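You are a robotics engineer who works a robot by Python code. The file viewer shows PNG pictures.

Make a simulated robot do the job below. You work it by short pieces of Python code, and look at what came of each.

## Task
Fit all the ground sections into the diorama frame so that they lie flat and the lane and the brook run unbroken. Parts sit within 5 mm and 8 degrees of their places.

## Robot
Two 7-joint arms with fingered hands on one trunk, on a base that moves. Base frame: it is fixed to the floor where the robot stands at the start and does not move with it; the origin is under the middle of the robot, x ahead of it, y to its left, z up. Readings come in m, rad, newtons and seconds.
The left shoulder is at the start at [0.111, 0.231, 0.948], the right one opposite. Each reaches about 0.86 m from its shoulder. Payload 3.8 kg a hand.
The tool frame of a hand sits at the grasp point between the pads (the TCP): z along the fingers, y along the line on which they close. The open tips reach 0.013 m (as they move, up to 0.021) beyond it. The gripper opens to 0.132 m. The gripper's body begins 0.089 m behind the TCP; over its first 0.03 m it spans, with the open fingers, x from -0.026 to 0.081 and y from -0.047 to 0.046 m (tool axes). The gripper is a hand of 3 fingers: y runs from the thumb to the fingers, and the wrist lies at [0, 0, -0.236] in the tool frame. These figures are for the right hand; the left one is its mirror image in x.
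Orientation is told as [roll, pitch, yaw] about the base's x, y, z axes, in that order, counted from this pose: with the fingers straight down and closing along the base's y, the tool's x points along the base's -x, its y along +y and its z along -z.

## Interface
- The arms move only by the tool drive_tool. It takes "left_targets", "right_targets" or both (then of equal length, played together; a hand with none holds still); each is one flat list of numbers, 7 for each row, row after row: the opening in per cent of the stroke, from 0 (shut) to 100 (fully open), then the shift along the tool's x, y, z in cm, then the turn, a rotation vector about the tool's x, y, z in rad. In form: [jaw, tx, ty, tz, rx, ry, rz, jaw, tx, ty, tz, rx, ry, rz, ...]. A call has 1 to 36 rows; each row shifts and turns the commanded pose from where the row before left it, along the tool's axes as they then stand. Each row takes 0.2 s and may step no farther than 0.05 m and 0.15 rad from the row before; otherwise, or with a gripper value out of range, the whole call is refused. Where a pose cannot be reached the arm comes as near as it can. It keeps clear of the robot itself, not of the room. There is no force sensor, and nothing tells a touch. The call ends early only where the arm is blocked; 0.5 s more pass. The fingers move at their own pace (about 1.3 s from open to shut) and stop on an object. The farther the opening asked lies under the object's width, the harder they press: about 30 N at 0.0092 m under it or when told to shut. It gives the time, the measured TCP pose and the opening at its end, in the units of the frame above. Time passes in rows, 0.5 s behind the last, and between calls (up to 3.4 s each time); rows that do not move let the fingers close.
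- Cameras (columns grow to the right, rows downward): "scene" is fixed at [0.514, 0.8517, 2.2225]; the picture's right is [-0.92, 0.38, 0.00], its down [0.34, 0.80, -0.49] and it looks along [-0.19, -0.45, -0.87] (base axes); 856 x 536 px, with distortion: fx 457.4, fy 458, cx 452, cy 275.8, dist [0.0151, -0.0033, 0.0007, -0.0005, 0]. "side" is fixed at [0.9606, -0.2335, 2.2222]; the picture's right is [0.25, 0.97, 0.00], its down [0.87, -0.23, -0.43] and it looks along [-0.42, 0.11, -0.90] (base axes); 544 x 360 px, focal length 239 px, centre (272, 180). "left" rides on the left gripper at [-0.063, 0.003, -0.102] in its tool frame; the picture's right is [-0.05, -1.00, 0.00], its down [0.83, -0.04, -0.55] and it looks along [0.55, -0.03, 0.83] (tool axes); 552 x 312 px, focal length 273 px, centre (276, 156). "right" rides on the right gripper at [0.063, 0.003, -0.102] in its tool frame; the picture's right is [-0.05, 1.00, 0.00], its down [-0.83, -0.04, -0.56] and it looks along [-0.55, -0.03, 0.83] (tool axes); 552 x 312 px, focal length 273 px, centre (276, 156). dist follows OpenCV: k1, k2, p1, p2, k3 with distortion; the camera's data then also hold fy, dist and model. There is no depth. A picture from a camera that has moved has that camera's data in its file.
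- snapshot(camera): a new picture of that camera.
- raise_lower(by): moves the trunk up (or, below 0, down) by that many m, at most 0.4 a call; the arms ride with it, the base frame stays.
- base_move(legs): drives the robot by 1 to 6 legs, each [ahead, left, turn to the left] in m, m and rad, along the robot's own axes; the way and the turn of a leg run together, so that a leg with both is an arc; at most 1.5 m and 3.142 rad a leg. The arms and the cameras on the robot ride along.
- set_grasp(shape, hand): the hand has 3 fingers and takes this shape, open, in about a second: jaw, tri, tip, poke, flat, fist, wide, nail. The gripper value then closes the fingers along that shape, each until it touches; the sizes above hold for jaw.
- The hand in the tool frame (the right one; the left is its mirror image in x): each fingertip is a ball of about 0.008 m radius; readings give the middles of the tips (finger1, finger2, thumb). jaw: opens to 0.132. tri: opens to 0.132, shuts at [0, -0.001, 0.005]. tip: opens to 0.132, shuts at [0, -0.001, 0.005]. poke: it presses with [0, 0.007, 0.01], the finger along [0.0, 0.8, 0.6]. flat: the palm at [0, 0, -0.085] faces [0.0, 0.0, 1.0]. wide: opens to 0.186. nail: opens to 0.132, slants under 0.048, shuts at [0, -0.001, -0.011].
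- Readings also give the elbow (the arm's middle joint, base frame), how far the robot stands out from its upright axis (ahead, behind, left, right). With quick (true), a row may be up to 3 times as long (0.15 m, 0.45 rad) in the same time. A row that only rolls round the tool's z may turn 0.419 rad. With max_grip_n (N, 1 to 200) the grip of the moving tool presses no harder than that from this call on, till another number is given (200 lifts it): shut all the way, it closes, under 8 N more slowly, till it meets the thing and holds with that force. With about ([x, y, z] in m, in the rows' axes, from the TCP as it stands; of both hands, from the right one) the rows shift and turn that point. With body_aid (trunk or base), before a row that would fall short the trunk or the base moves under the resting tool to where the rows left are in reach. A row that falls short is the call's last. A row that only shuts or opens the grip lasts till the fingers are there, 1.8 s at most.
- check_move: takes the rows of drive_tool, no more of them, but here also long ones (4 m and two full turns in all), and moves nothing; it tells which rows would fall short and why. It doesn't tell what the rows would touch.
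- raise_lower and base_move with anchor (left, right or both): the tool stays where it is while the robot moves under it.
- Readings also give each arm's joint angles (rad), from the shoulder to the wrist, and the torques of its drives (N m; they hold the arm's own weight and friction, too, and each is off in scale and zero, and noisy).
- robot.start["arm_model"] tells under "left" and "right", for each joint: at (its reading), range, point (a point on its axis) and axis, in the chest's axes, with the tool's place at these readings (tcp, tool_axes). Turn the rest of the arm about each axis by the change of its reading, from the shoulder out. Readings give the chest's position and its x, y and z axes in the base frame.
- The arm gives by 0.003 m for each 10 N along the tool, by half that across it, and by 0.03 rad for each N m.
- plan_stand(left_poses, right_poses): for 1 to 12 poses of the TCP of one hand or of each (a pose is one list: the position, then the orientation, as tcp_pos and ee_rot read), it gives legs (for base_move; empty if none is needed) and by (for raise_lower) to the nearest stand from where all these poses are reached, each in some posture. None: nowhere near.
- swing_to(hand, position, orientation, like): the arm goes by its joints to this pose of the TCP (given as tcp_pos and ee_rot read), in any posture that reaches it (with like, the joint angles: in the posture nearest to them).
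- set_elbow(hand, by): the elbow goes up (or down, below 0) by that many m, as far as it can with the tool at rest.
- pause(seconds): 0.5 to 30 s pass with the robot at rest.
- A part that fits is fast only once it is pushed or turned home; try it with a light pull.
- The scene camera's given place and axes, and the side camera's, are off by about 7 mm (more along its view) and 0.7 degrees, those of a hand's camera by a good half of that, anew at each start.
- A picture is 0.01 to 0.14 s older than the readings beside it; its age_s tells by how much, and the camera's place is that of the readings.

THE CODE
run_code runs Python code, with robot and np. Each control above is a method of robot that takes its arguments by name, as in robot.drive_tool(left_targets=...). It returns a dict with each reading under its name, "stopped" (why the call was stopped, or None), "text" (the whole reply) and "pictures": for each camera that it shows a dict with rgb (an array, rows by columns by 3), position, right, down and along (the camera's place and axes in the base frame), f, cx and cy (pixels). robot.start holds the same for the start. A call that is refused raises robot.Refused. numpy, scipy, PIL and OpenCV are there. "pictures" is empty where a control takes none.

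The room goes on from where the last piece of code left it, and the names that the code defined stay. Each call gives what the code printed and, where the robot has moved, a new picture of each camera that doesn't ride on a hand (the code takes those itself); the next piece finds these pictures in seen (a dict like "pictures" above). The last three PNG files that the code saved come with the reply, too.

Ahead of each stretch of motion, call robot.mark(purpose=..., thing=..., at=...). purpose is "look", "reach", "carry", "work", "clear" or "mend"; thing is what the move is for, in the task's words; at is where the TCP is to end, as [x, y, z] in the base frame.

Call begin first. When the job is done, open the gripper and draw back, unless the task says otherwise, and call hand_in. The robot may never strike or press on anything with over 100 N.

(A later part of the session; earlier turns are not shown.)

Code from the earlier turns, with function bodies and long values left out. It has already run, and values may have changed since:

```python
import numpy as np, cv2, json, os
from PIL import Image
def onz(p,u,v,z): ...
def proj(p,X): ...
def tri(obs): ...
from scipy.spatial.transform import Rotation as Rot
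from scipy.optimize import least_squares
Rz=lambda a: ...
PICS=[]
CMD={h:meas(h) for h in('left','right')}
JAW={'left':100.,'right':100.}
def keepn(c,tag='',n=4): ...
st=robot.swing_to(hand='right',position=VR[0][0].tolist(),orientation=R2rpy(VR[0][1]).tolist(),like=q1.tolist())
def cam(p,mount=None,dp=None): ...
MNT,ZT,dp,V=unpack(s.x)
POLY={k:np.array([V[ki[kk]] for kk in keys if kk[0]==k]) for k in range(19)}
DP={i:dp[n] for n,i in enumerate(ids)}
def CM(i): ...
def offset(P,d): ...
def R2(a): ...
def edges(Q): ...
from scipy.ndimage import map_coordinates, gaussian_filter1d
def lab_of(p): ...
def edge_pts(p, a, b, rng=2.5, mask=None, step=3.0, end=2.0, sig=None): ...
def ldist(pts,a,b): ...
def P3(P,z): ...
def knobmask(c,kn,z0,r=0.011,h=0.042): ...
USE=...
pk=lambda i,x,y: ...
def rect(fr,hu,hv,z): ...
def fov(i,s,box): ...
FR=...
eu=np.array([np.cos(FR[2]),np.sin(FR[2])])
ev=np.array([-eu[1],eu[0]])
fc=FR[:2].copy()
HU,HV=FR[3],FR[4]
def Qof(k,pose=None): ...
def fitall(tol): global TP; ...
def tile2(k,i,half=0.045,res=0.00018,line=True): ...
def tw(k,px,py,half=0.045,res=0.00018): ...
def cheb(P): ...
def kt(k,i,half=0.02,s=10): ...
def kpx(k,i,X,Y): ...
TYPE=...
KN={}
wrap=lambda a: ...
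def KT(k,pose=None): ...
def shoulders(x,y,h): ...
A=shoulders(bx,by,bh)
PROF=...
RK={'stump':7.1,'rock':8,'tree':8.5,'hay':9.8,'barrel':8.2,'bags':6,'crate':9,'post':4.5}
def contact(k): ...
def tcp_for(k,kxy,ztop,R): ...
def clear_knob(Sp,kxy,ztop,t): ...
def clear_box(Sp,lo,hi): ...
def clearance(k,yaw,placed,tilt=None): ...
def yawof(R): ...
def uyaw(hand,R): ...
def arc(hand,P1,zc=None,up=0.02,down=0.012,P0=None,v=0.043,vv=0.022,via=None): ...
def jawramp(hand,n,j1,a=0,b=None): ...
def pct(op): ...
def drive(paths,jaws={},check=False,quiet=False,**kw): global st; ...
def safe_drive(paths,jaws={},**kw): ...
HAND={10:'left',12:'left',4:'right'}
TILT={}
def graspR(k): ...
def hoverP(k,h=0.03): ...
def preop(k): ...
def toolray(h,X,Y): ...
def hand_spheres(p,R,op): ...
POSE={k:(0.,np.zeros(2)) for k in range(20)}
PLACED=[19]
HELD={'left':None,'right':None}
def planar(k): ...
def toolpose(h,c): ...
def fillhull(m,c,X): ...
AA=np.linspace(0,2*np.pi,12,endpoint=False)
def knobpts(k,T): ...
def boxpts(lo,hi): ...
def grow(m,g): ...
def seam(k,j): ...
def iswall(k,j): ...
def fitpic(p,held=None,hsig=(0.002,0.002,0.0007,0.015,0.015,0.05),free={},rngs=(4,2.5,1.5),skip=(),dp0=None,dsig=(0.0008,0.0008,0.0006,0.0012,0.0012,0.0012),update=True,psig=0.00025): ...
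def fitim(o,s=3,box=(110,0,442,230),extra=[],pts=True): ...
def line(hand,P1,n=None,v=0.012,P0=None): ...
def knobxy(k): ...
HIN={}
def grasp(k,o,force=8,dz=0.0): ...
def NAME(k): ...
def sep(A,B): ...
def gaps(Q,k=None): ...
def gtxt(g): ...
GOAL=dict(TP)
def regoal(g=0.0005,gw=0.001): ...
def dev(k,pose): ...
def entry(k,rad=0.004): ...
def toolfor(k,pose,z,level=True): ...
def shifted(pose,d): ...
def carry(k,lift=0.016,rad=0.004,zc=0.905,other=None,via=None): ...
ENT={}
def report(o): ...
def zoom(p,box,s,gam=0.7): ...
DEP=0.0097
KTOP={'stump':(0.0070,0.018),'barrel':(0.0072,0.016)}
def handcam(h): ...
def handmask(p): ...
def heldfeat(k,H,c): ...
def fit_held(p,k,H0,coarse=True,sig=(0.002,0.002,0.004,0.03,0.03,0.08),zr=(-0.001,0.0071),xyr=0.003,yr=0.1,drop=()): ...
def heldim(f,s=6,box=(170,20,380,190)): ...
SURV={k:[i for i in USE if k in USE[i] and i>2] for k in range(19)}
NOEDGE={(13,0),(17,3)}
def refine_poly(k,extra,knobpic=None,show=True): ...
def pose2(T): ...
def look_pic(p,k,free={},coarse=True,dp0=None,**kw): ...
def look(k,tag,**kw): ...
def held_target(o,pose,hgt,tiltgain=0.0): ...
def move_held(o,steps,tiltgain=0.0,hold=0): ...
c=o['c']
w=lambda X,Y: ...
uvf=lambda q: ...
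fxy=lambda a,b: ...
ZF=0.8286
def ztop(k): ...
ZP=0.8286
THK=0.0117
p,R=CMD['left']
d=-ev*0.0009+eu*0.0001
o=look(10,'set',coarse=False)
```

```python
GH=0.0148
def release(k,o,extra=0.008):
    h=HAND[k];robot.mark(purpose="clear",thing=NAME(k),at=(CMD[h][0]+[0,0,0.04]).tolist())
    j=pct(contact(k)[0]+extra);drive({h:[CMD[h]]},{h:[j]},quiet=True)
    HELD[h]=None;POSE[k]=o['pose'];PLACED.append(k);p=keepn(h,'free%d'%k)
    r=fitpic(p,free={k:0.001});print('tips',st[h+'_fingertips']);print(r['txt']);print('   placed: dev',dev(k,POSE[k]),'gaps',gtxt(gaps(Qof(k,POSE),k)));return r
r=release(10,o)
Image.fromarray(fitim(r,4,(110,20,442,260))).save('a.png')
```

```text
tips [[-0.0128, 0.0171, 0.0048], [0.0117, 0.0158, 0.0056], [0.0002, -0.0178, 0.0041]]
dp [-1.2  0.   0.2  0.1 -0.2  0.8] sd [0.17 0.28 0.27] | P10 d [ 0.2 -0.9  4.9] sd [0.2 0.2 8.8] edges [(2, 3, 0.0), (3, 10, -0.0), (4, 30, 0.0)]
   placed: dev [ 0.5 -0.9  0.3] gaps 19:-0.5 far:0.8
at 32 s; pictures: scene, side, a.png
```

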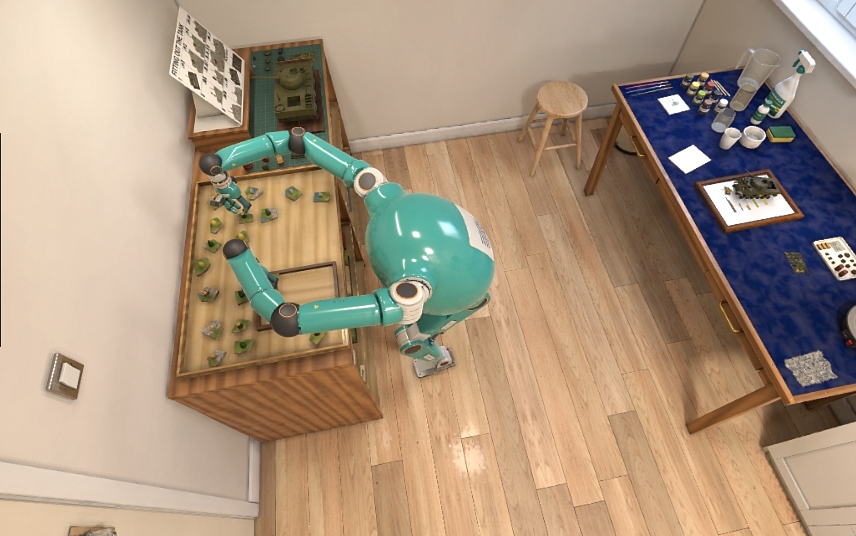

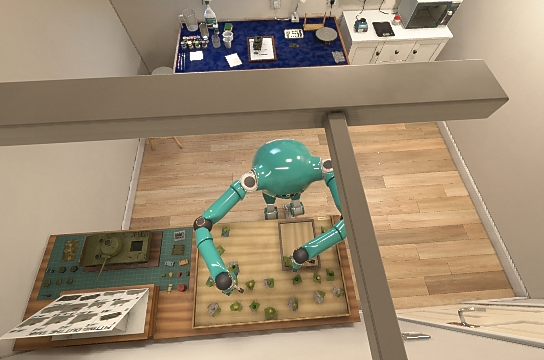

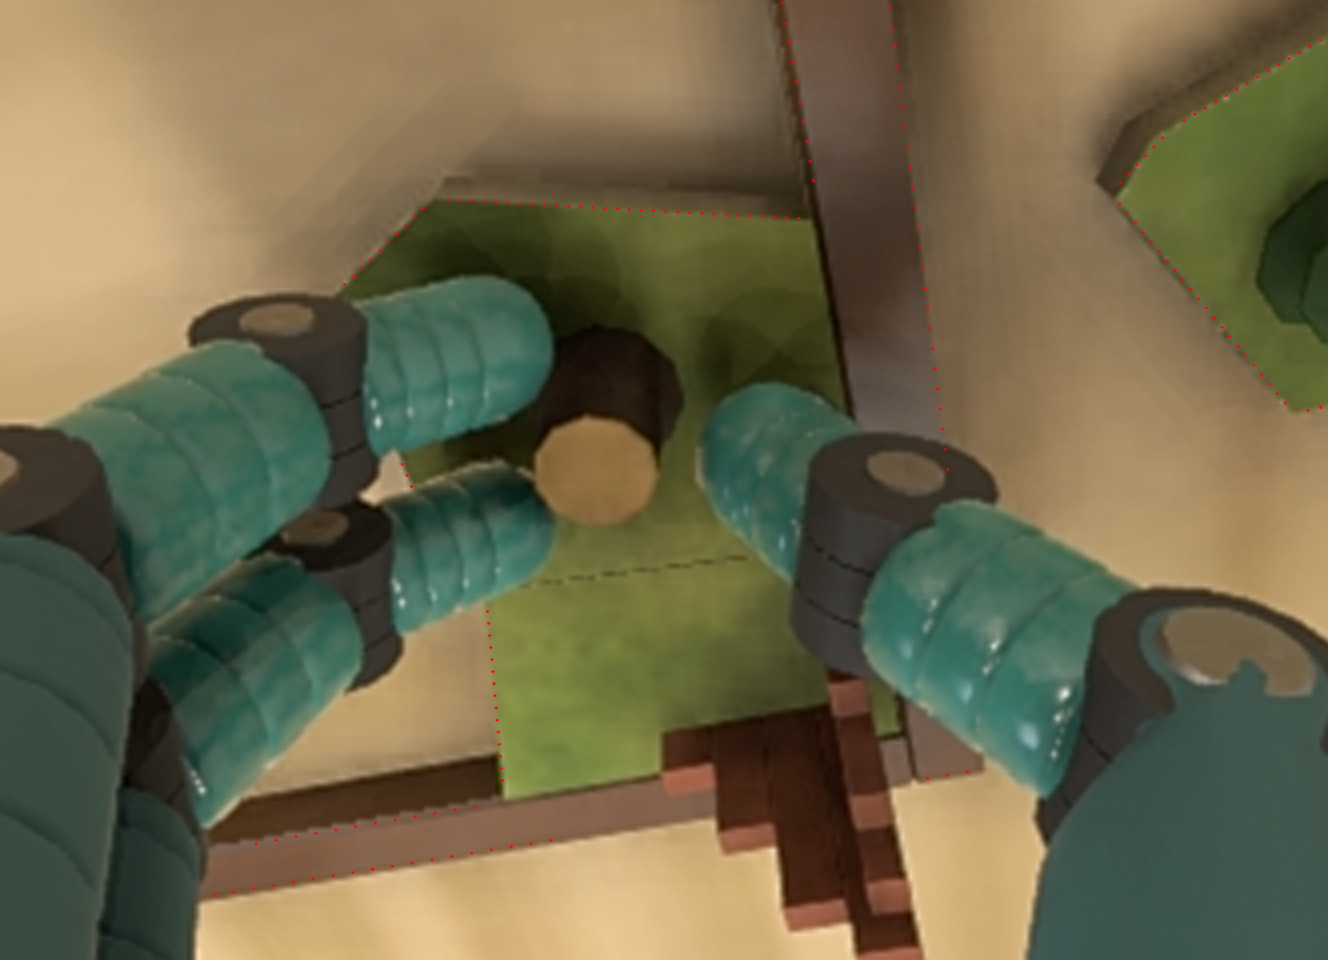

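```python
dd=KN[12]-A['left'];dd/=np.linalg.norm(dd);TILT[12]=-np.radians(6)*np.array([-dd[1],dd[0],0])
def approach(k,zc=0.885,other=None,via=None,up=0.028):
    h=HAND[k];P=hoverP(k);n,s=arc(h,P,zc=zc,up=up,down=0.005,via=via);paths={};jaws={}
    if other:
        h2,P2,zc2,j2=other;n2,s2=arc(h2,P2,zc=zc2,up=0.028);n=max(n,n2);paths[h2]=s2(n);jaws[h2]=jawramp(h2,n,j2,n//2,n)
    paths[h]=s(n);jaws[h]=jawramp(h,n,preop(k),min(4,n//2),n-1);robot.mark(purpose="reach",thing=NAME(k),at=P[0].tolist())
    safe_drive(paths,jaws);return hoverlook(k)
def hoverlook(k):
    p=keepn(HAND[k],'hover%d'%k);o=fitpic(p,free={k:0.0004});print(o['txt']);refine_poly(k,[(p,POSE[k])]);o=fitpic(p,free={k:0.0004},rngs=(1.5,),dp0=o['x'][:6])
    h=HAND[k];print('   arm err',((o['tool'][0]-CMD[h][0])*1000).round(1));return o
def knobrings(k,T): return [(np.c_[KN[k][0]+r/1000*np.cos(AA),KN[k][1]+r/1000*np.sin(AA),np.full(12,z/1000)]@T[0].T+T[1],(0,255,255)) for z,r in [list(zip(*PROF[TYPE[k]]))[i] for i in(0,-1)]]
oh=approach(12)
Image.fromarray(fitim(oh,4,(110,0,442,200),knobrings(12,oh['Ts'][12]))).save('a.png')
Sp=hand_spheres(hoverP(12,0)[0],hoverP(12)[1],0.02);print('tip clearance over top',(Sp[[0,9,18],2]-0.0082-ZT)*1000)
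```

```text
left t 34.3 pos [1.0377 0.1112 0.8655] err [-1.7  1.7 -0.2] [-1. -2. -0.] open 0.0242 q [ 2.27  0.64 -1.53  0.58 -1.36  1.55  0.2 ]
dp [-1.1 -0.4 -0.5  0.5  0.4  0.3] sd [0.3  0.32 0.34] | P12 d [-0.  -0.2  3.2] sd [0.2 0.2 6.4] edges [(0, 17, -0.3), (1, 12, 0.1), (2, 15, -0.2), (3, 24, 0.1)]
P12 vertex change mm [0.  0.2 0.1 0.1] | close res [(0, 21, -0.1), (1, 15, 0.0), (2, 17, -0.2), (3, 29, 0.0)]
knob moved [-1. -2.] r 8.6
   arm err [ 0.1  1.2 -1.5]
tip clearance over top [0.34308466 0.5712293  4.30920592]
at 34 s; pictures: scene, side, a.png
```

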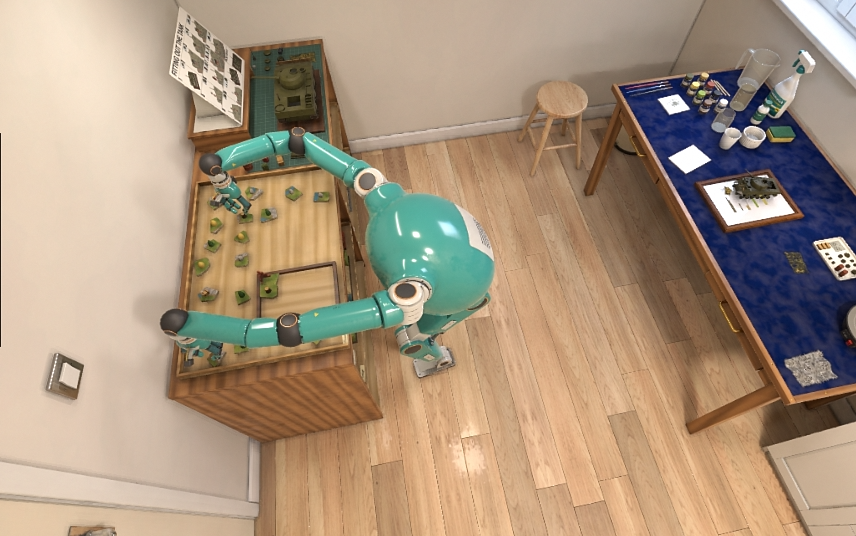

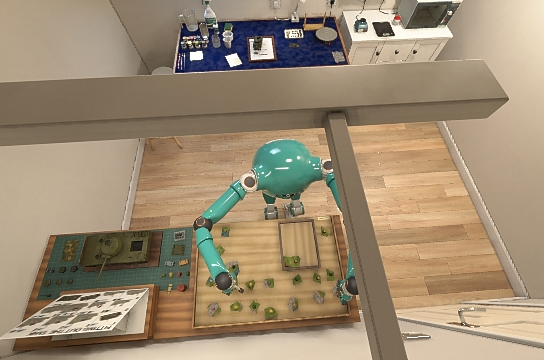

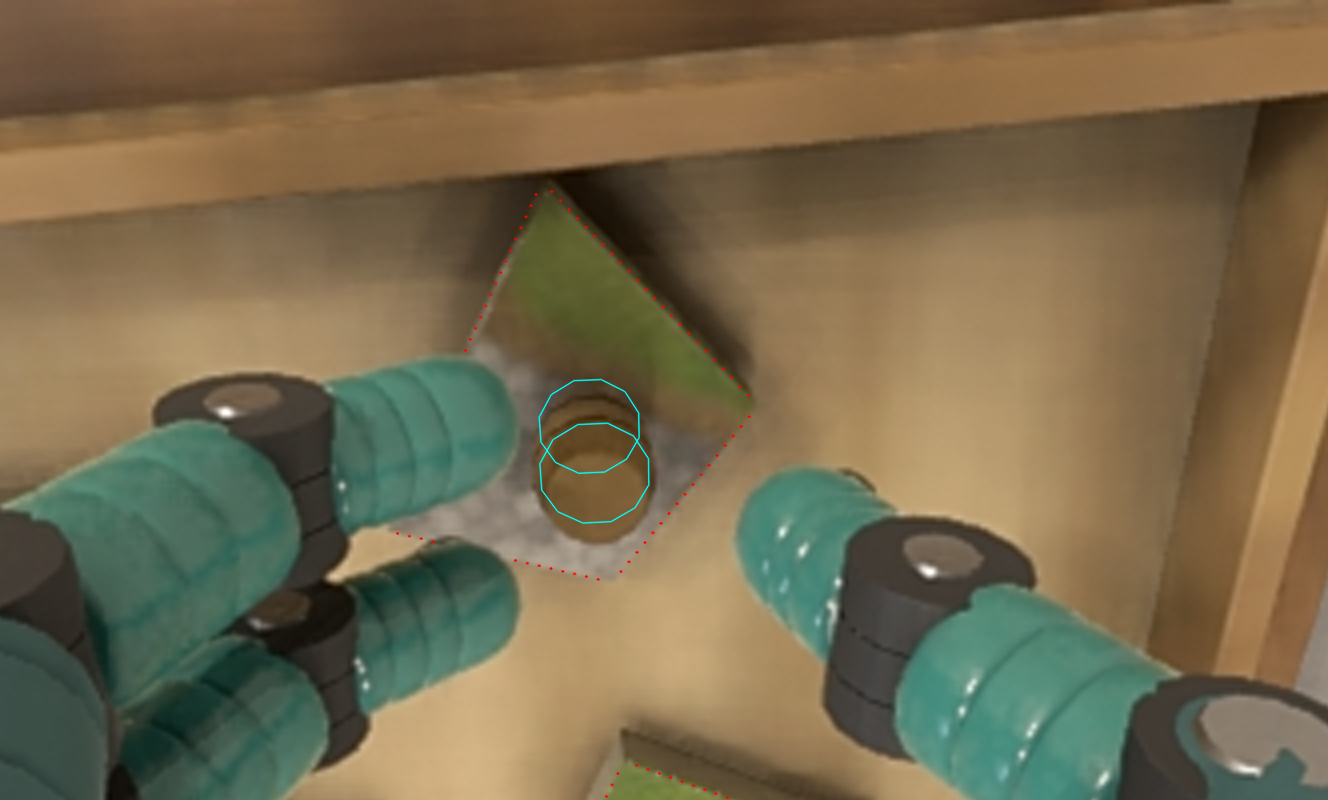

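```python
X,e=tri([(oh['c'],110+597.5/4-.5,497.5/4-.5),pk(9,289,854)]);print(X,e,KN[12],X[2]-ZT)
def polyzoom(o,k,s=9,m=8):
    uv=proj(o['c'],o['V'][k]);x0,y0=np.maximum(uv.min(0).astype(int)-m,0);x1,y1=uv.max(0).astype(int)+m
    im=zoom(o['p'],(x0,y0,x1,y1),s).copy()
    for j,(a,b) in enumerate(edges(uv)):
        for t in np.linspace(0,1,int(np.linalg.norm(b-a)/6)+2):cv2.circle(im,tuple(((((a+t*(b-a))-[x0,y0]+.5)*s-.5)*16).round().astype(int).tolist()),20,(255,0,0),-1,cv2.LINE_AA,4)
        cv2.putText(im,str(j),tuple((((a+b)/2-[x0,y0])*s+8).astype(int).tolist()),0,0.6,(0,0,255),2)
    return im
Image.fromarray(polyzoom(oh,12)).save('a.png')
```

```text
[1.03573335 0.10690125 0.8410977 ] [0.0008, 0.0008] [1.03673765 0.10807571] 0.020364773497060562
at 34 s; pictures: a.png
```

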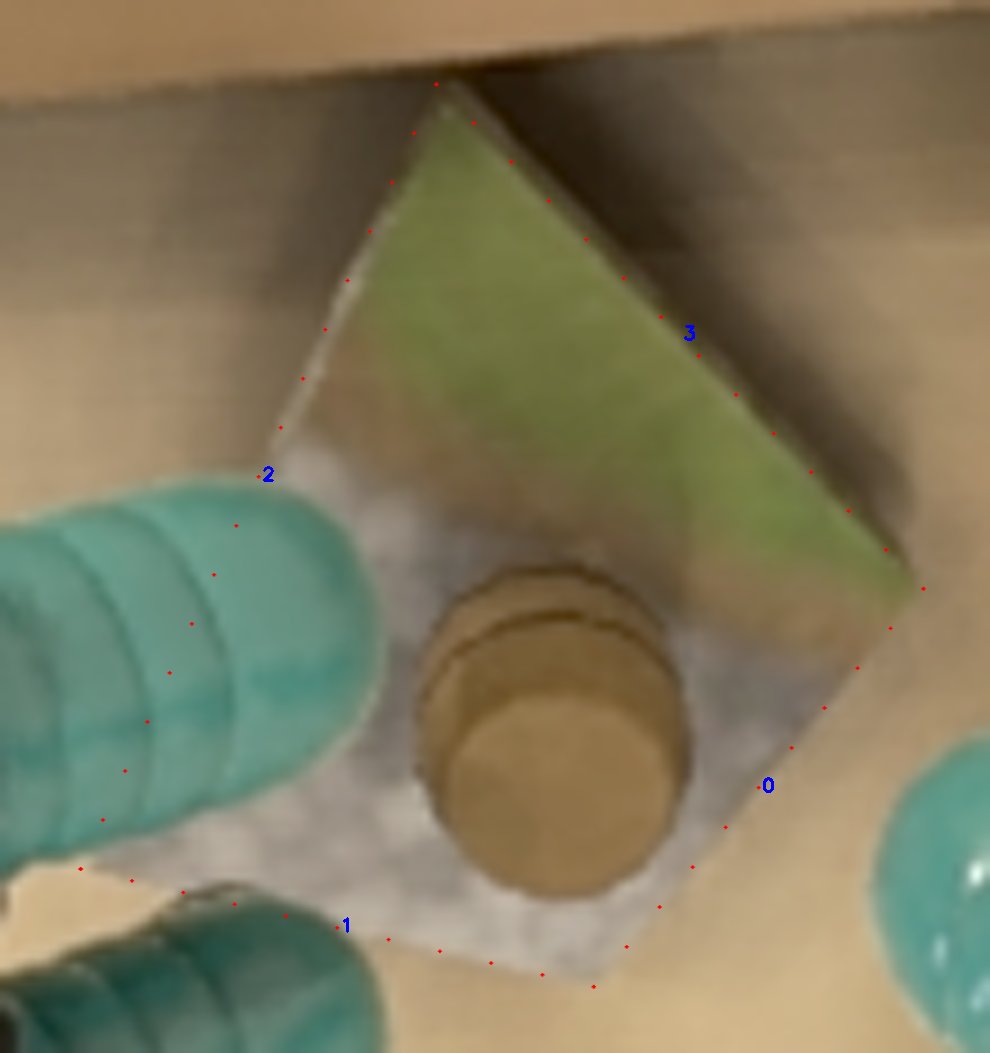

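```python
def zoompt(o,k,X,Y,z,s=9,m=8):
    uv=proj(o['c'],o['V'][k]);x0,y0=np.maximum(uv.min(0).astype(int)-m,0);q=onz(o['c'],x0+(X+.5)/s-.5,y0+(Y+.5)/s-.5,z)[:2];th,t=pose2(o['Ts'][k]);return R2(-th)@(q-t)
KN[12]=zoompt(oh,12,560,795,ZT+0.019);POLY[12][3]=zoompt(oh,12,448,100,ZT);print(KN[12])
KTOP['barrel']=(0.0064,0.019);PROF['barrel']=([0,6,13,19],[6.8,8,8,6.5]);RK['barrel']=8
def grasp(k,o,force=10,dz=0.0,wait=4):
    h=HAND[k];R=CMD[h][1];tgt=tcp_for(k,knobxy(k),ZT+dz,R);err=o['tool'][0]-CMD[h][0]
    robot.mark(purpose="reach",thing=NAME(k),at=tgt.tolist())
    path=line(h,(tgt-err*[0.7,0.7,1],R));j=[JAW[h]]*len(path)+[0]*(1+wait);path+=[path[-1]]*(1+wait)
    drive({h:path},{h:j},max_grip_n=force);print('tips',st[h+'_fingertips'])
    p=keepn(h,'grasp%d'%k);HELD[h]=(k,)
    g=fitpic(p,skip=(k,),rngs=(3,1.5));tp,tR=g['tool'];T=planar(k);H0=(tR.T@T[0],tR.T@(T[1]-tp))
    f=fit_held(p,k,H0,sig=(0.002,0.002,0.0008,0.02,0.02,0.06),zr=(-0.001,0.0011),xyr=0.0035);HIN[k]=f['H'];print(f['txt'])
    print('tool-target mm',((tp-tgt)*1000).round(1),'knob in tool',((HIN[k][0]@np.r_[KN[k],0]+HIN[k][1])*1000).round(1),'expected open',round(contact(k)[0],4))
    return f
f=grasp(12,oh,dz=0.001)
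Image.fromarray(heldim(f,5,(150,30,410,230))).save('a.png')
```

```text
[1.03629248 0.10616616]
left t 37.3 pos [1.0381 0.1049 0.8394] err [0.2 0.4 1.2] [-1. -1. -0.] open 0.007 q [ 2.24  0.65 -1.53  0.64 -1.37  1.5   0.24]
tips [[-0.0123, 0.013, 0.0051], [0.0117, 0.0107, 0.0052], [0.0005, -0.0129, 0.0042]]
held d [-0.7  0.1 -1.3 19.4 22.7  3.2] sd [0.2 0.1 0.4 8.9 8.9 5. ] t0:10/-0.2 t1:4/0.0 t2:20/-0.2 t3:34/-0.0
tool-target mm [-0.4 -0.3  1.2] knob in tool [-0.8  3.2 15.6] expected open 0.0099
at 37 s; pictures: scene, side, a.png
```

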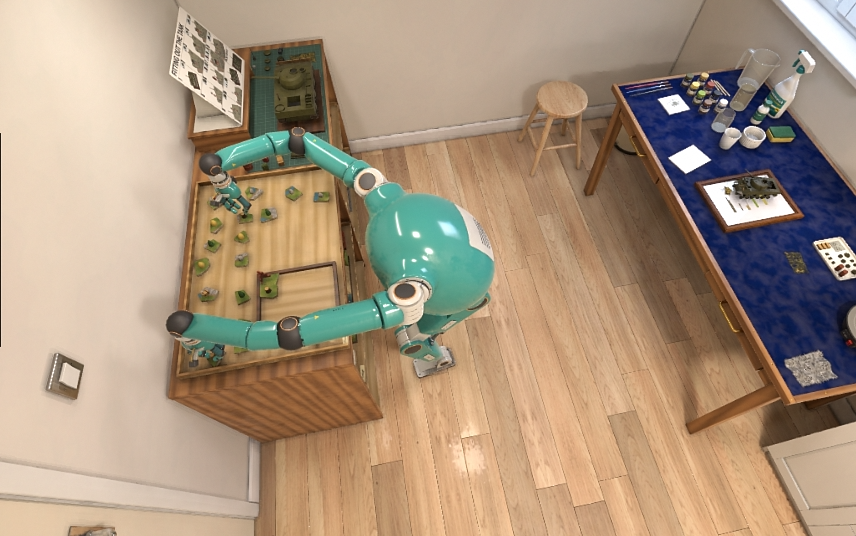

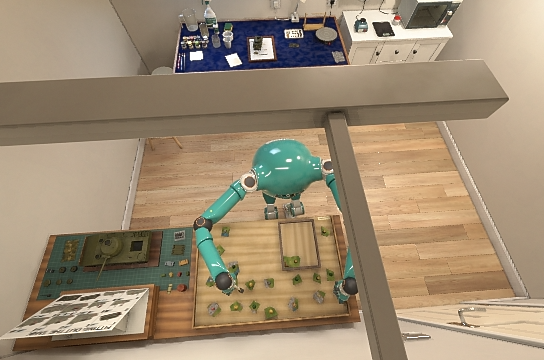

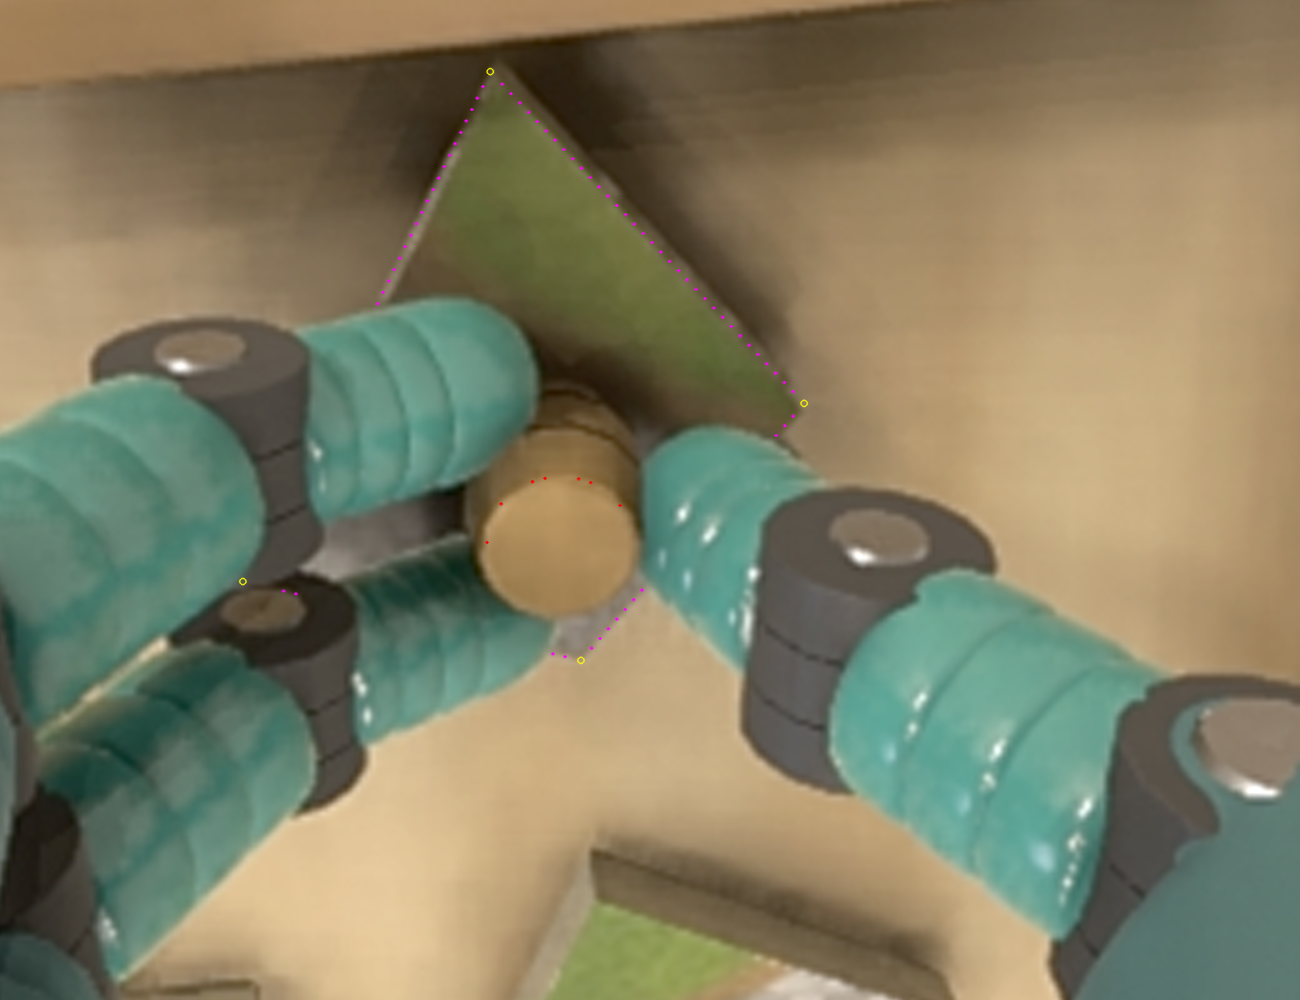

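```python
edge_lab=edge_pts
def gn_of(p):
    if 'gn' not in p:
        f=p['rgb'].astype(np.float32);p['gn']=np.dstack([f[...,1]-0.55*f[...,0]-0.48*f[...,2],f[...,1]])
    return p['gn']
def edge_top(p,a,b,rng=2.5,mask=None,step=3.0,end=2.0,wall=None):
    L=np.linalg.norm(b-a);q=edge_lab(p,a,b,rng,mask,step,end)
    if L<2*end+1:return q
    d=(b-a)/L;n=np.array([-d[1],d[0]]);m=max(1,int((L-2*end)/step));ts=end+(np.arange(m)+.5)*(L-2*end)/m
    ss=np.arange(-rng-3,rng+3.01,0.25);al=np.array([-1.5,-0.5,0.5,1.5])*min(1,(L-2*end)/4)
    P=(a+(ts[:,None,None]+al[None,:,None])[...,None]*d+ss[None,None,:,None]*n).astype(np.float32)
    ok=((P[...,0]>0)&(P[...,0]<551)&(P[...,1]>0)&(P[...,1]<311)).all((1,2));c=a+ts[:,None]*d
    if mask is not None: ok&=~mask[np.clip(c[:,1].round().astype(int),0,311),np.clip(c[:,0].round().astype(int),0,551)]
    pr_=cv2.remap(gn_of(p),P[...,0].reshape(m,-1),P[...,1].reshape(m,-1),cv2.INTER_CUBIC).reshape(m,4,len(ss),2).mean(1)
    g=gaussian_filter1d(pr_[...,0],2.5,axis=1,order=1,mode='nearest')*4;tq=(q-a)@d;out=[];GQ=[]
    for i in np.where(ok)[0]:
        v=np.where(np.abs(ss)<=rng,g[i],-9);j=v.argmax();ins,outs=pr_[i,j+10],pr_[i,j-10]
        if abs(ss[j])<rng-0.01 and ins[0]/ins[1]>0.15 and outs[0]<0.45*ins[0] and g[i,j]>3:
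            o=0.5*(g[i,j-1]-g[i,j+1])/(g[i,j-1]-2*g[i,j]+g[i,j+1]);out.append(c[i]+(ss[j]+o*0.25)*n);GQ.append(1)
        else:
            e=np.where(np.abs(tq-ts[i])<0.2)[0]
            if len(e):out.append(q[e[0]]);GQ.append(0)
    out=np.array(out).reshape(-1,2);GQ=np.array(GQ,bool)
    if wall is not None and 0.6<wall<rng+2.5 and len(out): 
        if GQ.sum()>=3: out=out[GQ]
        else: out=out[::3]
    return out
def wallw(c,A,B,down=np.array([0,0,-1.])):
    a,b,m=proj(c,np.array([A,B,(A+B)/2+down*DEP]));return -float(ldist(m,a,b))
# bias check of colour edges against brightness edges, by visible wall width
rows=[]
for i in(3,4,5,6,7,8,9):
    c=CM(i);p=PICS[i];m=p['fm']|knobmask(c,[KN[k] for k in range(19)],ZT,0.011,0.03)
    for k in USE[i]:
        X=P3(POLY[k],ZT);uv=proj(c,X)
        for j,(a_,b_) in enumerate(edges(uv)):
            q1=edge_lab(p,a_,b_,1.5,m);q2=edge_top(p,a_,b_,1.5,m,wall=1.0)
            if len(q1)>5 and len(q2)>5: rows.append((wallw(c,X[j],X[(j+1)%len(X)]),np.median(ldist(q1,a_,b_)),np.median(ldist(q2,a_,b_)),k,j,i))
rows=np.array(rows)
for lo,hi in((-20,-1),(-1,0.5),(0.5,1.5),(1.5,3),(3,20)):
    s=(rows[:,0]>lo)&(rows[:,0]<=hi);print(lo,hi,s.sum(),rows[s,1:3].mean(0).round(2),rows[s,1:3].std(0).round(2))
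print(rows[np.abs(rows[:,2])>0.4].round(2))
```

```text
-20 -1 48 [-0.01 -0.  ] [0.07 0.09]
-1 0.5 16 [0.02 0.04] [0.07 0.13]
0.5 1.5 10 [-0.01  0.03] [0.09 0.11]
1.5 3 13 [-0.01  0.04] [0.05 0.05]
3 20 18 [-0.02  0.15] [0.07 0.15]
[[ 6.67 -0.08  0.48  7.    1.    8.  ]]
at 37 s; pictures: none, as the robot has not moved
```

```python
def fit_held(p,k,H0,coarse=True,sig=(0.002,0.002,0.002,0.025,0.025,0.08),zr=(-0.001,0.0051),xyr=0.0025,yr=0.084,drop=()):
    h=p['cam'];c=handcam(h);hm=handmask(p);lab=lab_of(p);kc=np.r_[KN[k],0.0097]
    def Hof(x):
        R=Rot.from_rotvec(x[3:]).as_matrix()@H0[0];return R,H0[0]@kc+H0[1]+x[:3]-R@kc
    def masks(H):
        mk=np.zeros((312,552),np.uint8);fillhull(mk,c,knobpts(k,H));return hm|grow(mk,1)
    x=np.zeros(6)
    if coarse:
        L=cv2.GaussianBlur(lab,(0,0),0.8);gx=cv2.Sobel(L,cv2.CV_32F,1,0)/8;gy=cv2.Sobel(L,cv2.CV_32F,0,1)/8;F=heldfeat(k,H0,c);X=[];Nn=[];W=[];m0=grow(masks(H0),3)
        for ty,j,A,B in F:
            if (ty,j) in drop:continue
            a,b=proj(c,np.array([A,B])@H0[0].T+H0[1]);Ln=np.linalg.norm(b-a);d=(b-a)/Ln
            for s in (np.arange(1.5,Ln-1,3)/Ln):
                q=(a+s*(b-a)).round().astype(int)
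                if 0<=q[0]<552 and 0<=q[1]<312 and not(hm if ty=='k' else m0)[q[1],q[0]]:X.append(A+s*(B-A));Nn.append([-d[1],d[0]]);W.append(dict(t=1,b=0.4,k=0.6)[ty])
        X=np.array(X);Nn=np.array(Nn);W=np.array(W);g1=np.arange(-xyr,xyr+1e-6,0.0005);G=np.array(np.meshgrid(g1,g1,np.arange(*zr,0.001))).reshape(3,-1).T;best=(-1,)
        for yw in np.arange(-yr,yr+1e-3,0.0167):
            R,t=Hof(np.r_[0,0,0,0,0,yw]);uv=proj(c,(X@R.T+t)[None]+G[:,None]).astype(np.float32)
            gg=cv2.remap(gx,uv[...,0],uv[...,1],cv2.INTER_LINEAR)*Nn[:,:1]+cv2.remap(gy,uv[...,0],uv[...,1],cv2.INTER_LINEAR)*Nn[:,1:]
            s=(np.minimum(np.linalg.norm(gg*[0.7,1.3,1.1],axis=2),8)**0.7*W).sum(1)/W.sum()*(1-0.01*((G/np.array(sig[:3]))**2).sum(1));i=s.argmax()
            if s[i]>best[0]:best=(s[i],np.r_[G[i],0,0,yw])
        x=best[1]
    for rng in(3,2,1.4):
        H=Hof(x);m=masks(H);obs=[]
        for ty,j,A,B in heldfeat(k,H,c):
            if (ty,j) in drop:continue
            XY=np.array([A,B])@H[0].T+H[1];a,b=proj(c,XY)
            q=edge_top(p,a,b,rng,m,step=2.5,end=2,wall=wallw(c,*XY,down=-H[0][:,2])) if ty=='t' else edge_lab(p,a,b,min(rng,2),hm if ty=='k' else m,step=2.5,end=2 if ty!='k' else 2.2)
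            if len(q)>(ty!='k'):obs.append((ty,j,A,B,q))
        def res(x,raw=False):
            R,t=Hof(x);r=[ldist(q,*proj(c,np.array([A,B])@R.T+t)) for ty,j,A,B,q in obs]
            if raw:return r
            fs=0.25*rng+0.1;return np.r_[np.concatenate([np.sign(e)*np.sqrt(2*np.log1p((e/fs)**2/2))*fs/np.sqrt(0.3**2+len(e)*dict(t=0.25,b=0.7,k=1.0)[o[0]]**2) for e,o in zip(r,obs)]),x/np.array(sig)]
        s=least_squares(res,x,x_scale=np.array(sig),max_nfev=20);x=s.x
    cov=np.linalg.inv(s.jac.T@s.jac);H=Hof(x);rr=res(x,True)
    txt='held d %s sd %s %s'%((x*1000).round(1),(np.sqrt(np.diag(cov))*1000).round(1),' '.join('%s%d:%d/%.1f'%(o[0],o[1],len(o[4]),np.median(e)) for o,e in zip(obs,rr) if o[0]!='k'))
    return dict(H=H,x=x,cov=cov,obs=obs,txt=txt,c=c,p=p,k=k)
def fitpic(p,held=None,hsig=None,free={},rngs=(4,2.5,1.5),skip=(),dp0=None,dsig=(0.001,0.001,0.0007,0.0012,0.0012,0.0012),update=True,psig=0.00025):
    h=p['cam'];hm=handmask(p);c=cam(p,MNT[h],dp0)
    others={v[0] for v in HELD.values() if v}|({held[0]} if held else set());ks=[]
    for k in range(20):
        if k in others or k in skip:continue
        T=planar(k);X=P3(POLY[k],0)@T[0].T+T[1]
        if ((X-c['position'])@c['along']).min()<0.03 or np.linalg.norm(X.mean(0)-c['position'])>0.32:continue
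        uv=proj(c,X)
        if ((uv[:,0]>0)&(uv[:,0]<552)&(uv[:,1]>0)&(uv[:,1]<312)).any():ks.append(k)
    x=np.zeros(6+3*len(ks));x[:6]=0 if dp0 is None else dp0
    VF={'in':rect(FR,HU,HV,FR[6]),'out':rect(FR,HU+FR[5],HV+FR[5],FR[6])};c0s={k:POLY[k].mean(0) for k in ks}
    def model(x):
        c=cam(p,MNT[h],x[:6]);Ts={}
        for n,k in enumerate(ks):
            d=x[6+3*n:9+3*n];th,t=POSE[k];c0=c0s[k];R=np.eye(3);R[:2,:2]=R2(th+d[2]);Ts[k]=(R,np.r_[R2(th)@c0+t+d[:2]-R[:2,:2]@c0,ztop(k)])
        if held:
            tp,tR=toolpose(h,c);Ts[held[0]]=(tR@held[1],tR@held[2]+tp)
        V={k:P3(POLY[k],0)@T[0].T+T[1] for k,T in Ts.items()};V.update(VF);return c,Ts,V
    def clip(c,A,B):
        t=np.linspace(0,1,61);X=A+np.outer(t,B-A);z=(X-c['position'])@c['along'];ok=z>0.03;uv=proj(c,X)
        ok&=(uv[:,0]>-25)&(uv[:,0]<577)&(uv[:,1]>-25)&(uv[:,1]<337)
        return (t[ok][0],t[ok][-1]) if ok.sum()>1 else None
    sig=np.r_[dsig,np.ravel([[free.get(k,psig)]*2+[free.get(k,psig)/0.035] for k in ks])]
    for rng in rngs:
        c,Ts,V=model(x);m=np.zeros((312,552),np.uint8)
        for k in Ts:
            if k<19:fillhull(m,c,knobpts(k,Ts[k]))
        fillhull(m,c,boxpts((0.111,-0.093,ZP),(0.124,-0.058,ZP+0.062)));fillhull(m,c,boxpts((0.078,-0.093,ZP),(0.124,-0.08,ZP+0.055)))
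        mh=np.zeros_like(m)
        if held:k=held[0];fillhull(mh,c,np.vstack([V[k],V[k]-Ts[k][0][:,2]*THK]))
        mrest=hm|grow(m,1)|grow(mh,int(rng)+2);mi=mrest.astype(np.uint8);obs=[]
        for k in PLACED:
            if k in V: fillhull(mi,c,P3(offset(V[k][:,:2],0.005),FR[6]))
        for key,X in V.items():
            if held and key==held[0]:continue
            for j in range(len(X)):
                if key in PLACED and (seam(key,j) or iswall(key,j)):continue
                A,B=X[j],X[(j+1)%len(X)];tt=clip(c,A,B)
                if tt is None:continue
                XY=np.array([A+(B-A)*tt[0],A+(B-A)*tt[1]]);a,b=proj(c,XY)
                if key in('in','out'):
                    w=wallw(c,*XY)*(1 if key=='out' else -1)
                    if 0.5<w<3:continue
                    q=edge_lab(p,a,b,rng,mi>0 if key=='in' else mrest,step=5)
                else:q=edge_top(p,a,b,rng,mrest,step=3,wall=wallw(c,*XY))
                if len(q)>1:obs.append((key,j,tt,q))
        def res(x,raw=False):
            c,Ts,V=model(x);r=[]
            for key,j,tt,q in obs:
                X=V[key];A,B=X[j],X[(j+1)%len(X)];a,b=proj(c,np.array([A+(B-A)*tt[0],A+(B-A)*tt[1]]));r.append(ldist(q,a,b))
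            if raw:return r
            fs=0.25*rng+0.1;r=np.concatenate([np.sign(e)*np.sqrt(2*np.log1p((e/fs)**2/2))*fs/np.sqrt(0.35**2+len(e)*(0.4 if o[0] in('in','out') else 0.25)**2) for e,o in zip(r,obs)]) if r else np.zeros(0)
            return np.r_[r,x/sig]
        s=least_squares(res,x,x_scale=sig,max_nfev=6);x=s.x
    c,Ts,V=model(x);sd=np.sqrt(np.diag(np.linalg.inv(s.jac.T@s.jac)));rr=res(x,True)
    out=dict(c=c,Ts=Ts,V=V,x=x,sd=sd,obs=obs,tool=toolpose(h,c),ks=ks,p=p,rr=rr,held=held[0] if held else None,placed=list(PLACED))
    txt='dp %s sd %s'%((x[:6]*1000).round(1),(sd[:3]*1000).round(2))
    for n,k in enumerate(ks):
        d=x[6+3*n:9+3*n];ed=[(o[1],len(o[3]),round(float(np.median(e)),1)) for o,e in zip(obs,rr) if o[0]==k]
        if ed and (k in free or np.abs(d[:2]).max()>0.0003):txt+=' | P%d d %s %s'%(k,(d*1000).round(1),' '.join('%d:%d/%.1f'%e for e in ed))
        if update and (k in free): POSE[k]=pose2(Ts[k])
    out['txt']=txt;DP[p['id']]=x[:6];p['fit']=out;return out
def look_pic(p,k,free={},low=False,dp0=None,**kw):
    if low:
        kw=dict(dict(coarse=False,sig=(0.0005,0.0005,0.0004,0.01,0.01,0.025),drop=[(t,j) for j in range(len(POLY[k])) if seam(k,j) or iswall(k,j) for t in 'tb'] if low==2 else []),**kw)
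    f=fit_held(p,k,HIN[k],**kw);HIN[k]=f['H'];print(f['txt'])
    o=fitpic(p,held=(k,*f['H']),free=free,dp0=dp0);print(o['txt']);o['f']=f;report(o);return o
def refine_poly(k,extra):
    items=[(PICS[i],(0.,np.zeros(2))) for i in SURV[k]]+list(extra);P0=POLY[k].copy();n=len(P0);c0=P0.mean(0)
    x=np.r_[P0.ravel(),np.zeros(3*len(items))];cs=[CM(p['id']) for p,_ in items]
    def world(x,m,P):
        th,t=items[m][1];d=x[2*n+3*m:2*n+3*m+3];return P3(((P-c0)@R2(d[2]).T+c0+d[:2])@R2(th).T+t,ZT)
    for rng in(2.5,1.5):
        obs=[]
        for m,(p,ps) in enumerate(items):
            close=p['id']>9;mk=np.zeros((312,552),np.uint8);fillhull(mk,cs[m],knobpts(k,(Rz(ps[0]),np.r_[ps[1],ZT])));mask=(handmask(p) if close else p['fm'])|grow(mk,1);X=world(x,m,x[:2*n].reshape(-1,2))
            for j,(a,b) in enumerate(edges(proj(cs[m],X))):
                if not close and (k,j) in NOEDGE:continue
                q=edge_top(p,a,b,rng if close else 1.3,mask,step=2.5,end=1.8,wall=wallw(cs[m],X[j],X[(j+1)%n]))
                if len(q):obs.append((m,j,q))
        def res(x,raw=False):
            uv=[proj(cs[m],world(x,m,x[:2*n].reshape(-1,2))) for m in range(len(items))];r=[ldist(q,uv[m][j],uv[m][(j+1)%n]) for m,j,q in obs]
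            if raw:return r
            return np.r_[np.concatenate([np.sign(e)*np.sqrt(2*np.log1p((e/0.4)**2/2))*0.4/np.sqrt(0.25**2+len(e)*0.15**2) for e in r]),(x[:2*n]-P0.ravel())/0.0006,x[2*n:]/np.tile([0.0004,0.0004,0.01],len(items))]
        x=least_squares(res,x,x_scale=1e-3,max_nfev=15).x
    P=x[:2*n].reshape(-1,2);print('P%d vertex change mm'%k,np.linalg.norm(P-P0,axis=1).round(4)*1000,'| close res',' '.join('%d:%d/%.1f'%(j,len(q),np.median(e)) for (m,j,q),e in zip(obs,res(x,True)) if m>=len(SURV[k])));POLY[k]=P
refine_poly(12,[(oh['p'],pose2(oh['Ts'][12]))])
g=f['p']['fit'];tp,tR=g['tool'];T=planar(12)
f=fit_held(f['p'],12,(tR.T@T[0],tR.T@(T[1]-tp)),sig=(0.002,0.002,0.0008,0.02,0.02,0.06),zr=(-0.001,0.0011));HIN[12]=f['H'];print(f['txt'])
def carry(k,lift=0.015,rad=0.004,zc=0.905,other=None,via=None,keeplevel=True,free={}):
    h=HAND[k];regoal();d=entry(k,rad);print('goal dev',dev(k,GOAL[k]),'gaps',gtxt(gaps(Qof(k,GOAL),k)),'| entry',(np.array([d@eu,d@ev])*1000).round(1),gtxt(gaps(Qof(k,GOAL)+d,k)))
    P=toolfor(k,shifted(GOAL[k],d),ZP+lift,level=CMD[h][1]);ENT[k]=d
    n,s=arc(h,P,zc=zc,up=0.03,down=0.025,via=via);paths={};jaws={}
    if other:
        h2,P2,zc2,j2=other;n2,s2=arc(h2,P2,zc=zc2,up=0.028);n=max(n,n2);paths[h2]=s2(n);jaws[h2]=jawramp(h2,n,j2,n//2,n)
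    paths[h]=s(n);robot.mark(purpose="carry",thing=NAME(k),at=toolfor(k,GOAL[k],ZP)[0].tolist())
    safe_drive(paths,jaws);return look(k,'over',free=free)
def oim(o,s=4,box=(110,0,442,260)):
    im=fitim(o,s,(0,0,552,312)).copy();px=lambda q:tuple((((q+.5)*s-.5)*16).round().astype(int).tolist())
    if 'f' in o:
        f=o['f'];R,t=f['H']
        for ty,j,A,B,q in f['obs']:
            a,b=proj(f['c'],np.array([A,B])@R.T+t);d=(b-a)/np.linalg.norm(b-a)
            for e in q: cv2.circle(im,px(a+d*((e-a)@d)),14,dict(t=(255,0,255),b=(0,0,255),k=(255,128,0))[ty],-1,cv2.LINE_AA,4)
    return im[box[1]*s:box[3]*s,box[0]*s:box[2]*s]
o=carry(12,free={10:0.0004})
Image.fromarray(oim(o)).save('a.png')
```

```text
P12 vertex change mm [0.1 0.  0.1 0.3] | close res 0:21/0.0 1:16/0.1 2:9/0.1 3:28/0.1
held d [ 0.2 -0.4 -0.3 -2.3  8.2 16.9] sd [ 0.2  0.1  0.5 10.3 11.8  5.9] t0:8/-0.0 t1:4/-0.0 t2:12/-0.1 t3:34/-0.0
goal dev [ 0.3 -1.   0.2] gaps 10:0.6 far:1.0 | entry [-2.3  3.3] 10:3.0 far:3.3
left t 42.4 pos [ 0.8446 -0.0164  0.861 ] err [ 0.8 -0.9  0.6] [ 3. -2. -1.] open 0.0072 q [ 2.22  0.72 -1.31  1.38 -1.32  1.65 -1.59]
held d [-0.3  0.3 -1.2 20.8  8.7 47.2] sd [ 0.3  0.2  0.8 19.1 15.9  7.6] t0:6/-0.0 t2:11/-0.1 t3:34/-0.0
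dp [-0.5  0.4  0.6 -0.8  0.5  0. ] sd [0.19 0.25 0.22] | P10 d [ 0.2 -0.2  0.7] 1:6/0.2 2:24/-0.0 3:9/-0.1 4:27/0.2
   vs goal u,v -1.9 3.7 th -2.7; height 16.4; tilt [ 1.  -0.5] gaps 10:2.4 far:1.6 | arm err [0.3 0.5 0.2] [ 3. -1.  0.]
at 42 s; pictures: scene, side, a.png
```

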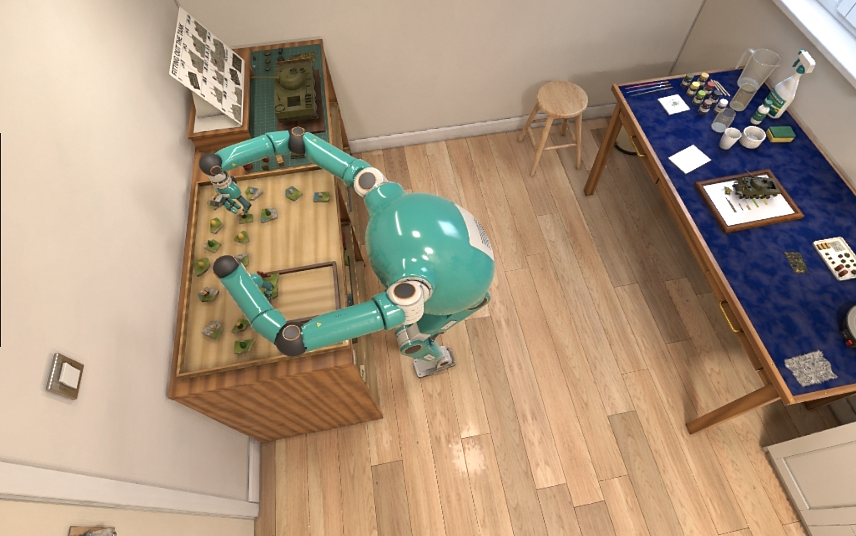

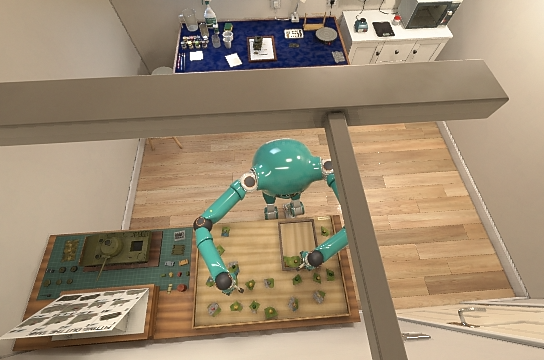

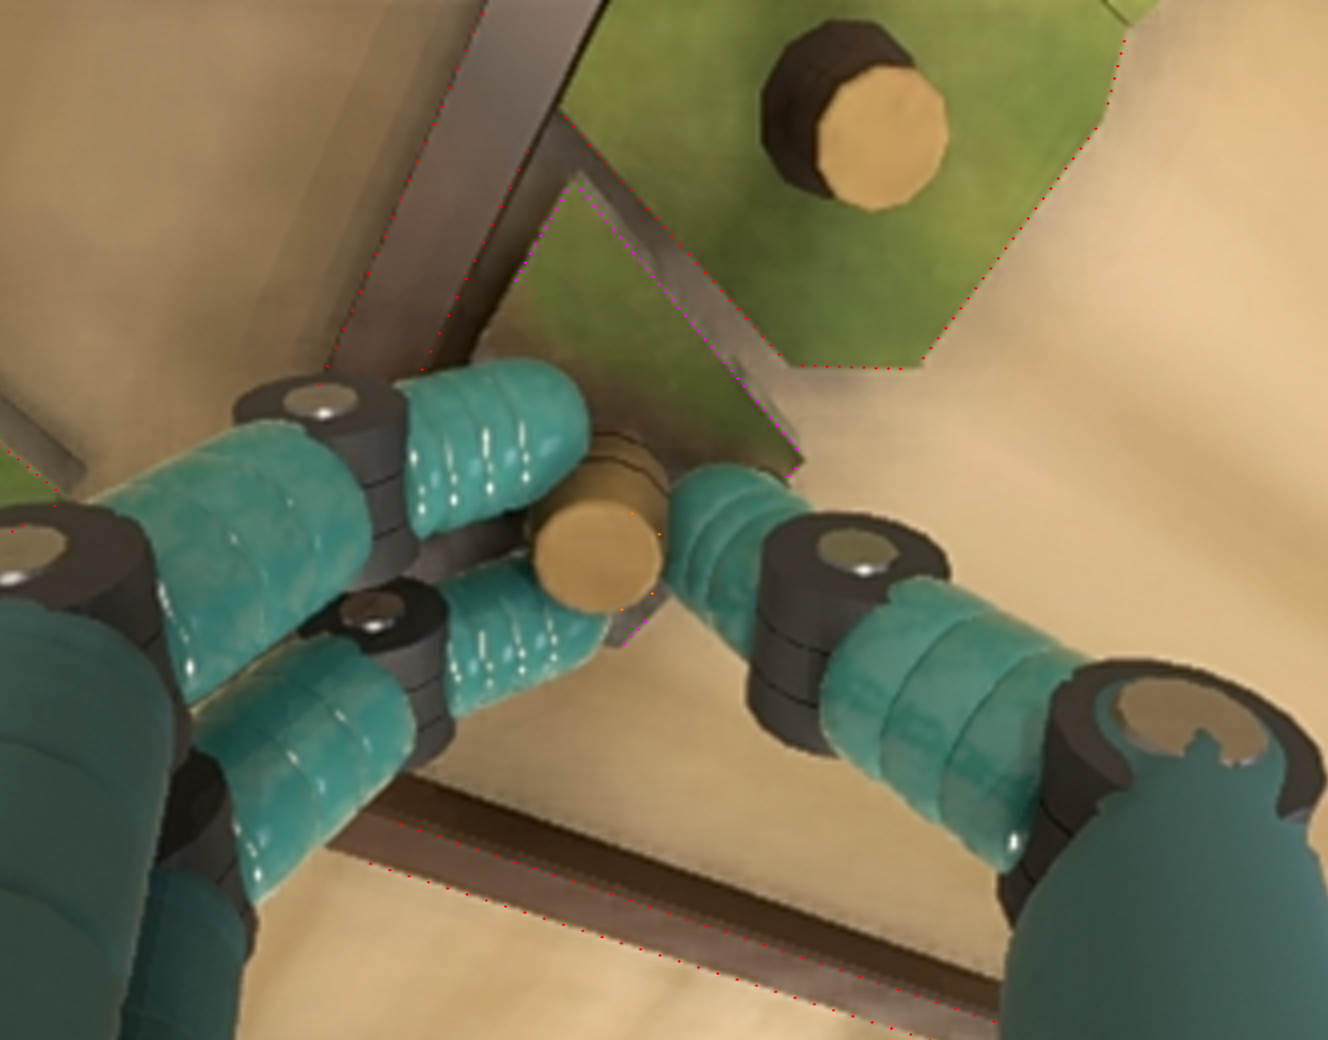

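```python
def insert(o,f=0.7,tiltgain=0.6,hg=0.0007):
    k=o['held'];regoal();d=entry(k,0.003)*1.0
    top=max(0.0125,min(o['z']-ZP-0.002,0.014))
    steps=[(shifted(GOAL[k],d),top,1),(shifted(GOAL[k],d),0.0014,2),(GOAL[k],hg,2)]
    print('entry gaps',gtxt(gaps(Qof(k,GOAL)+d,k)),'goal gaps',gtxt(gaps(Qof(k,GOAL),k)))
    move_held(o,steps,tiltgain=tiltgain)
    return look(k,'in',low=2,dp0=o['x'][:6])
o=insert(o)
Image.fromarray(oim(o)).save('a.png')
```

```text
entry gaps 10:2.6 far:2.5 goal gaps 10:0.6 far:1.0
left t 43.7 pos [ 0.8455 -0.0192  0.8461] err [0.7 0.4 1.4] [ 2. -5.  4.] open 0.007 q [ 2.19  0.72 -1.33  1.4  -1.35  1.6  -1.53]
held d [-0.4  0.2  0.1 -0.4  0.6  1.4] sd [ 0.3  0.3  0.4  9.   9.1 11.5] t0:8/0.0
dp [-0.1 -0.   0.2  0.  -1.5  1.3] sd [0.18 0.24 0.21] | P19 d [-0.3  0.1  2. ] 2:12/-0.2
   vs goal u,v 0.5 0.6 th 0.1; height 0.6; tilt [ 0.2 -0.1] gaps 10:1.3 far:0.4 | arm err [0.5 1.3 0.2] [ 1. -4.  4.]
at 44 s; pictures: scene, side, a.png
```

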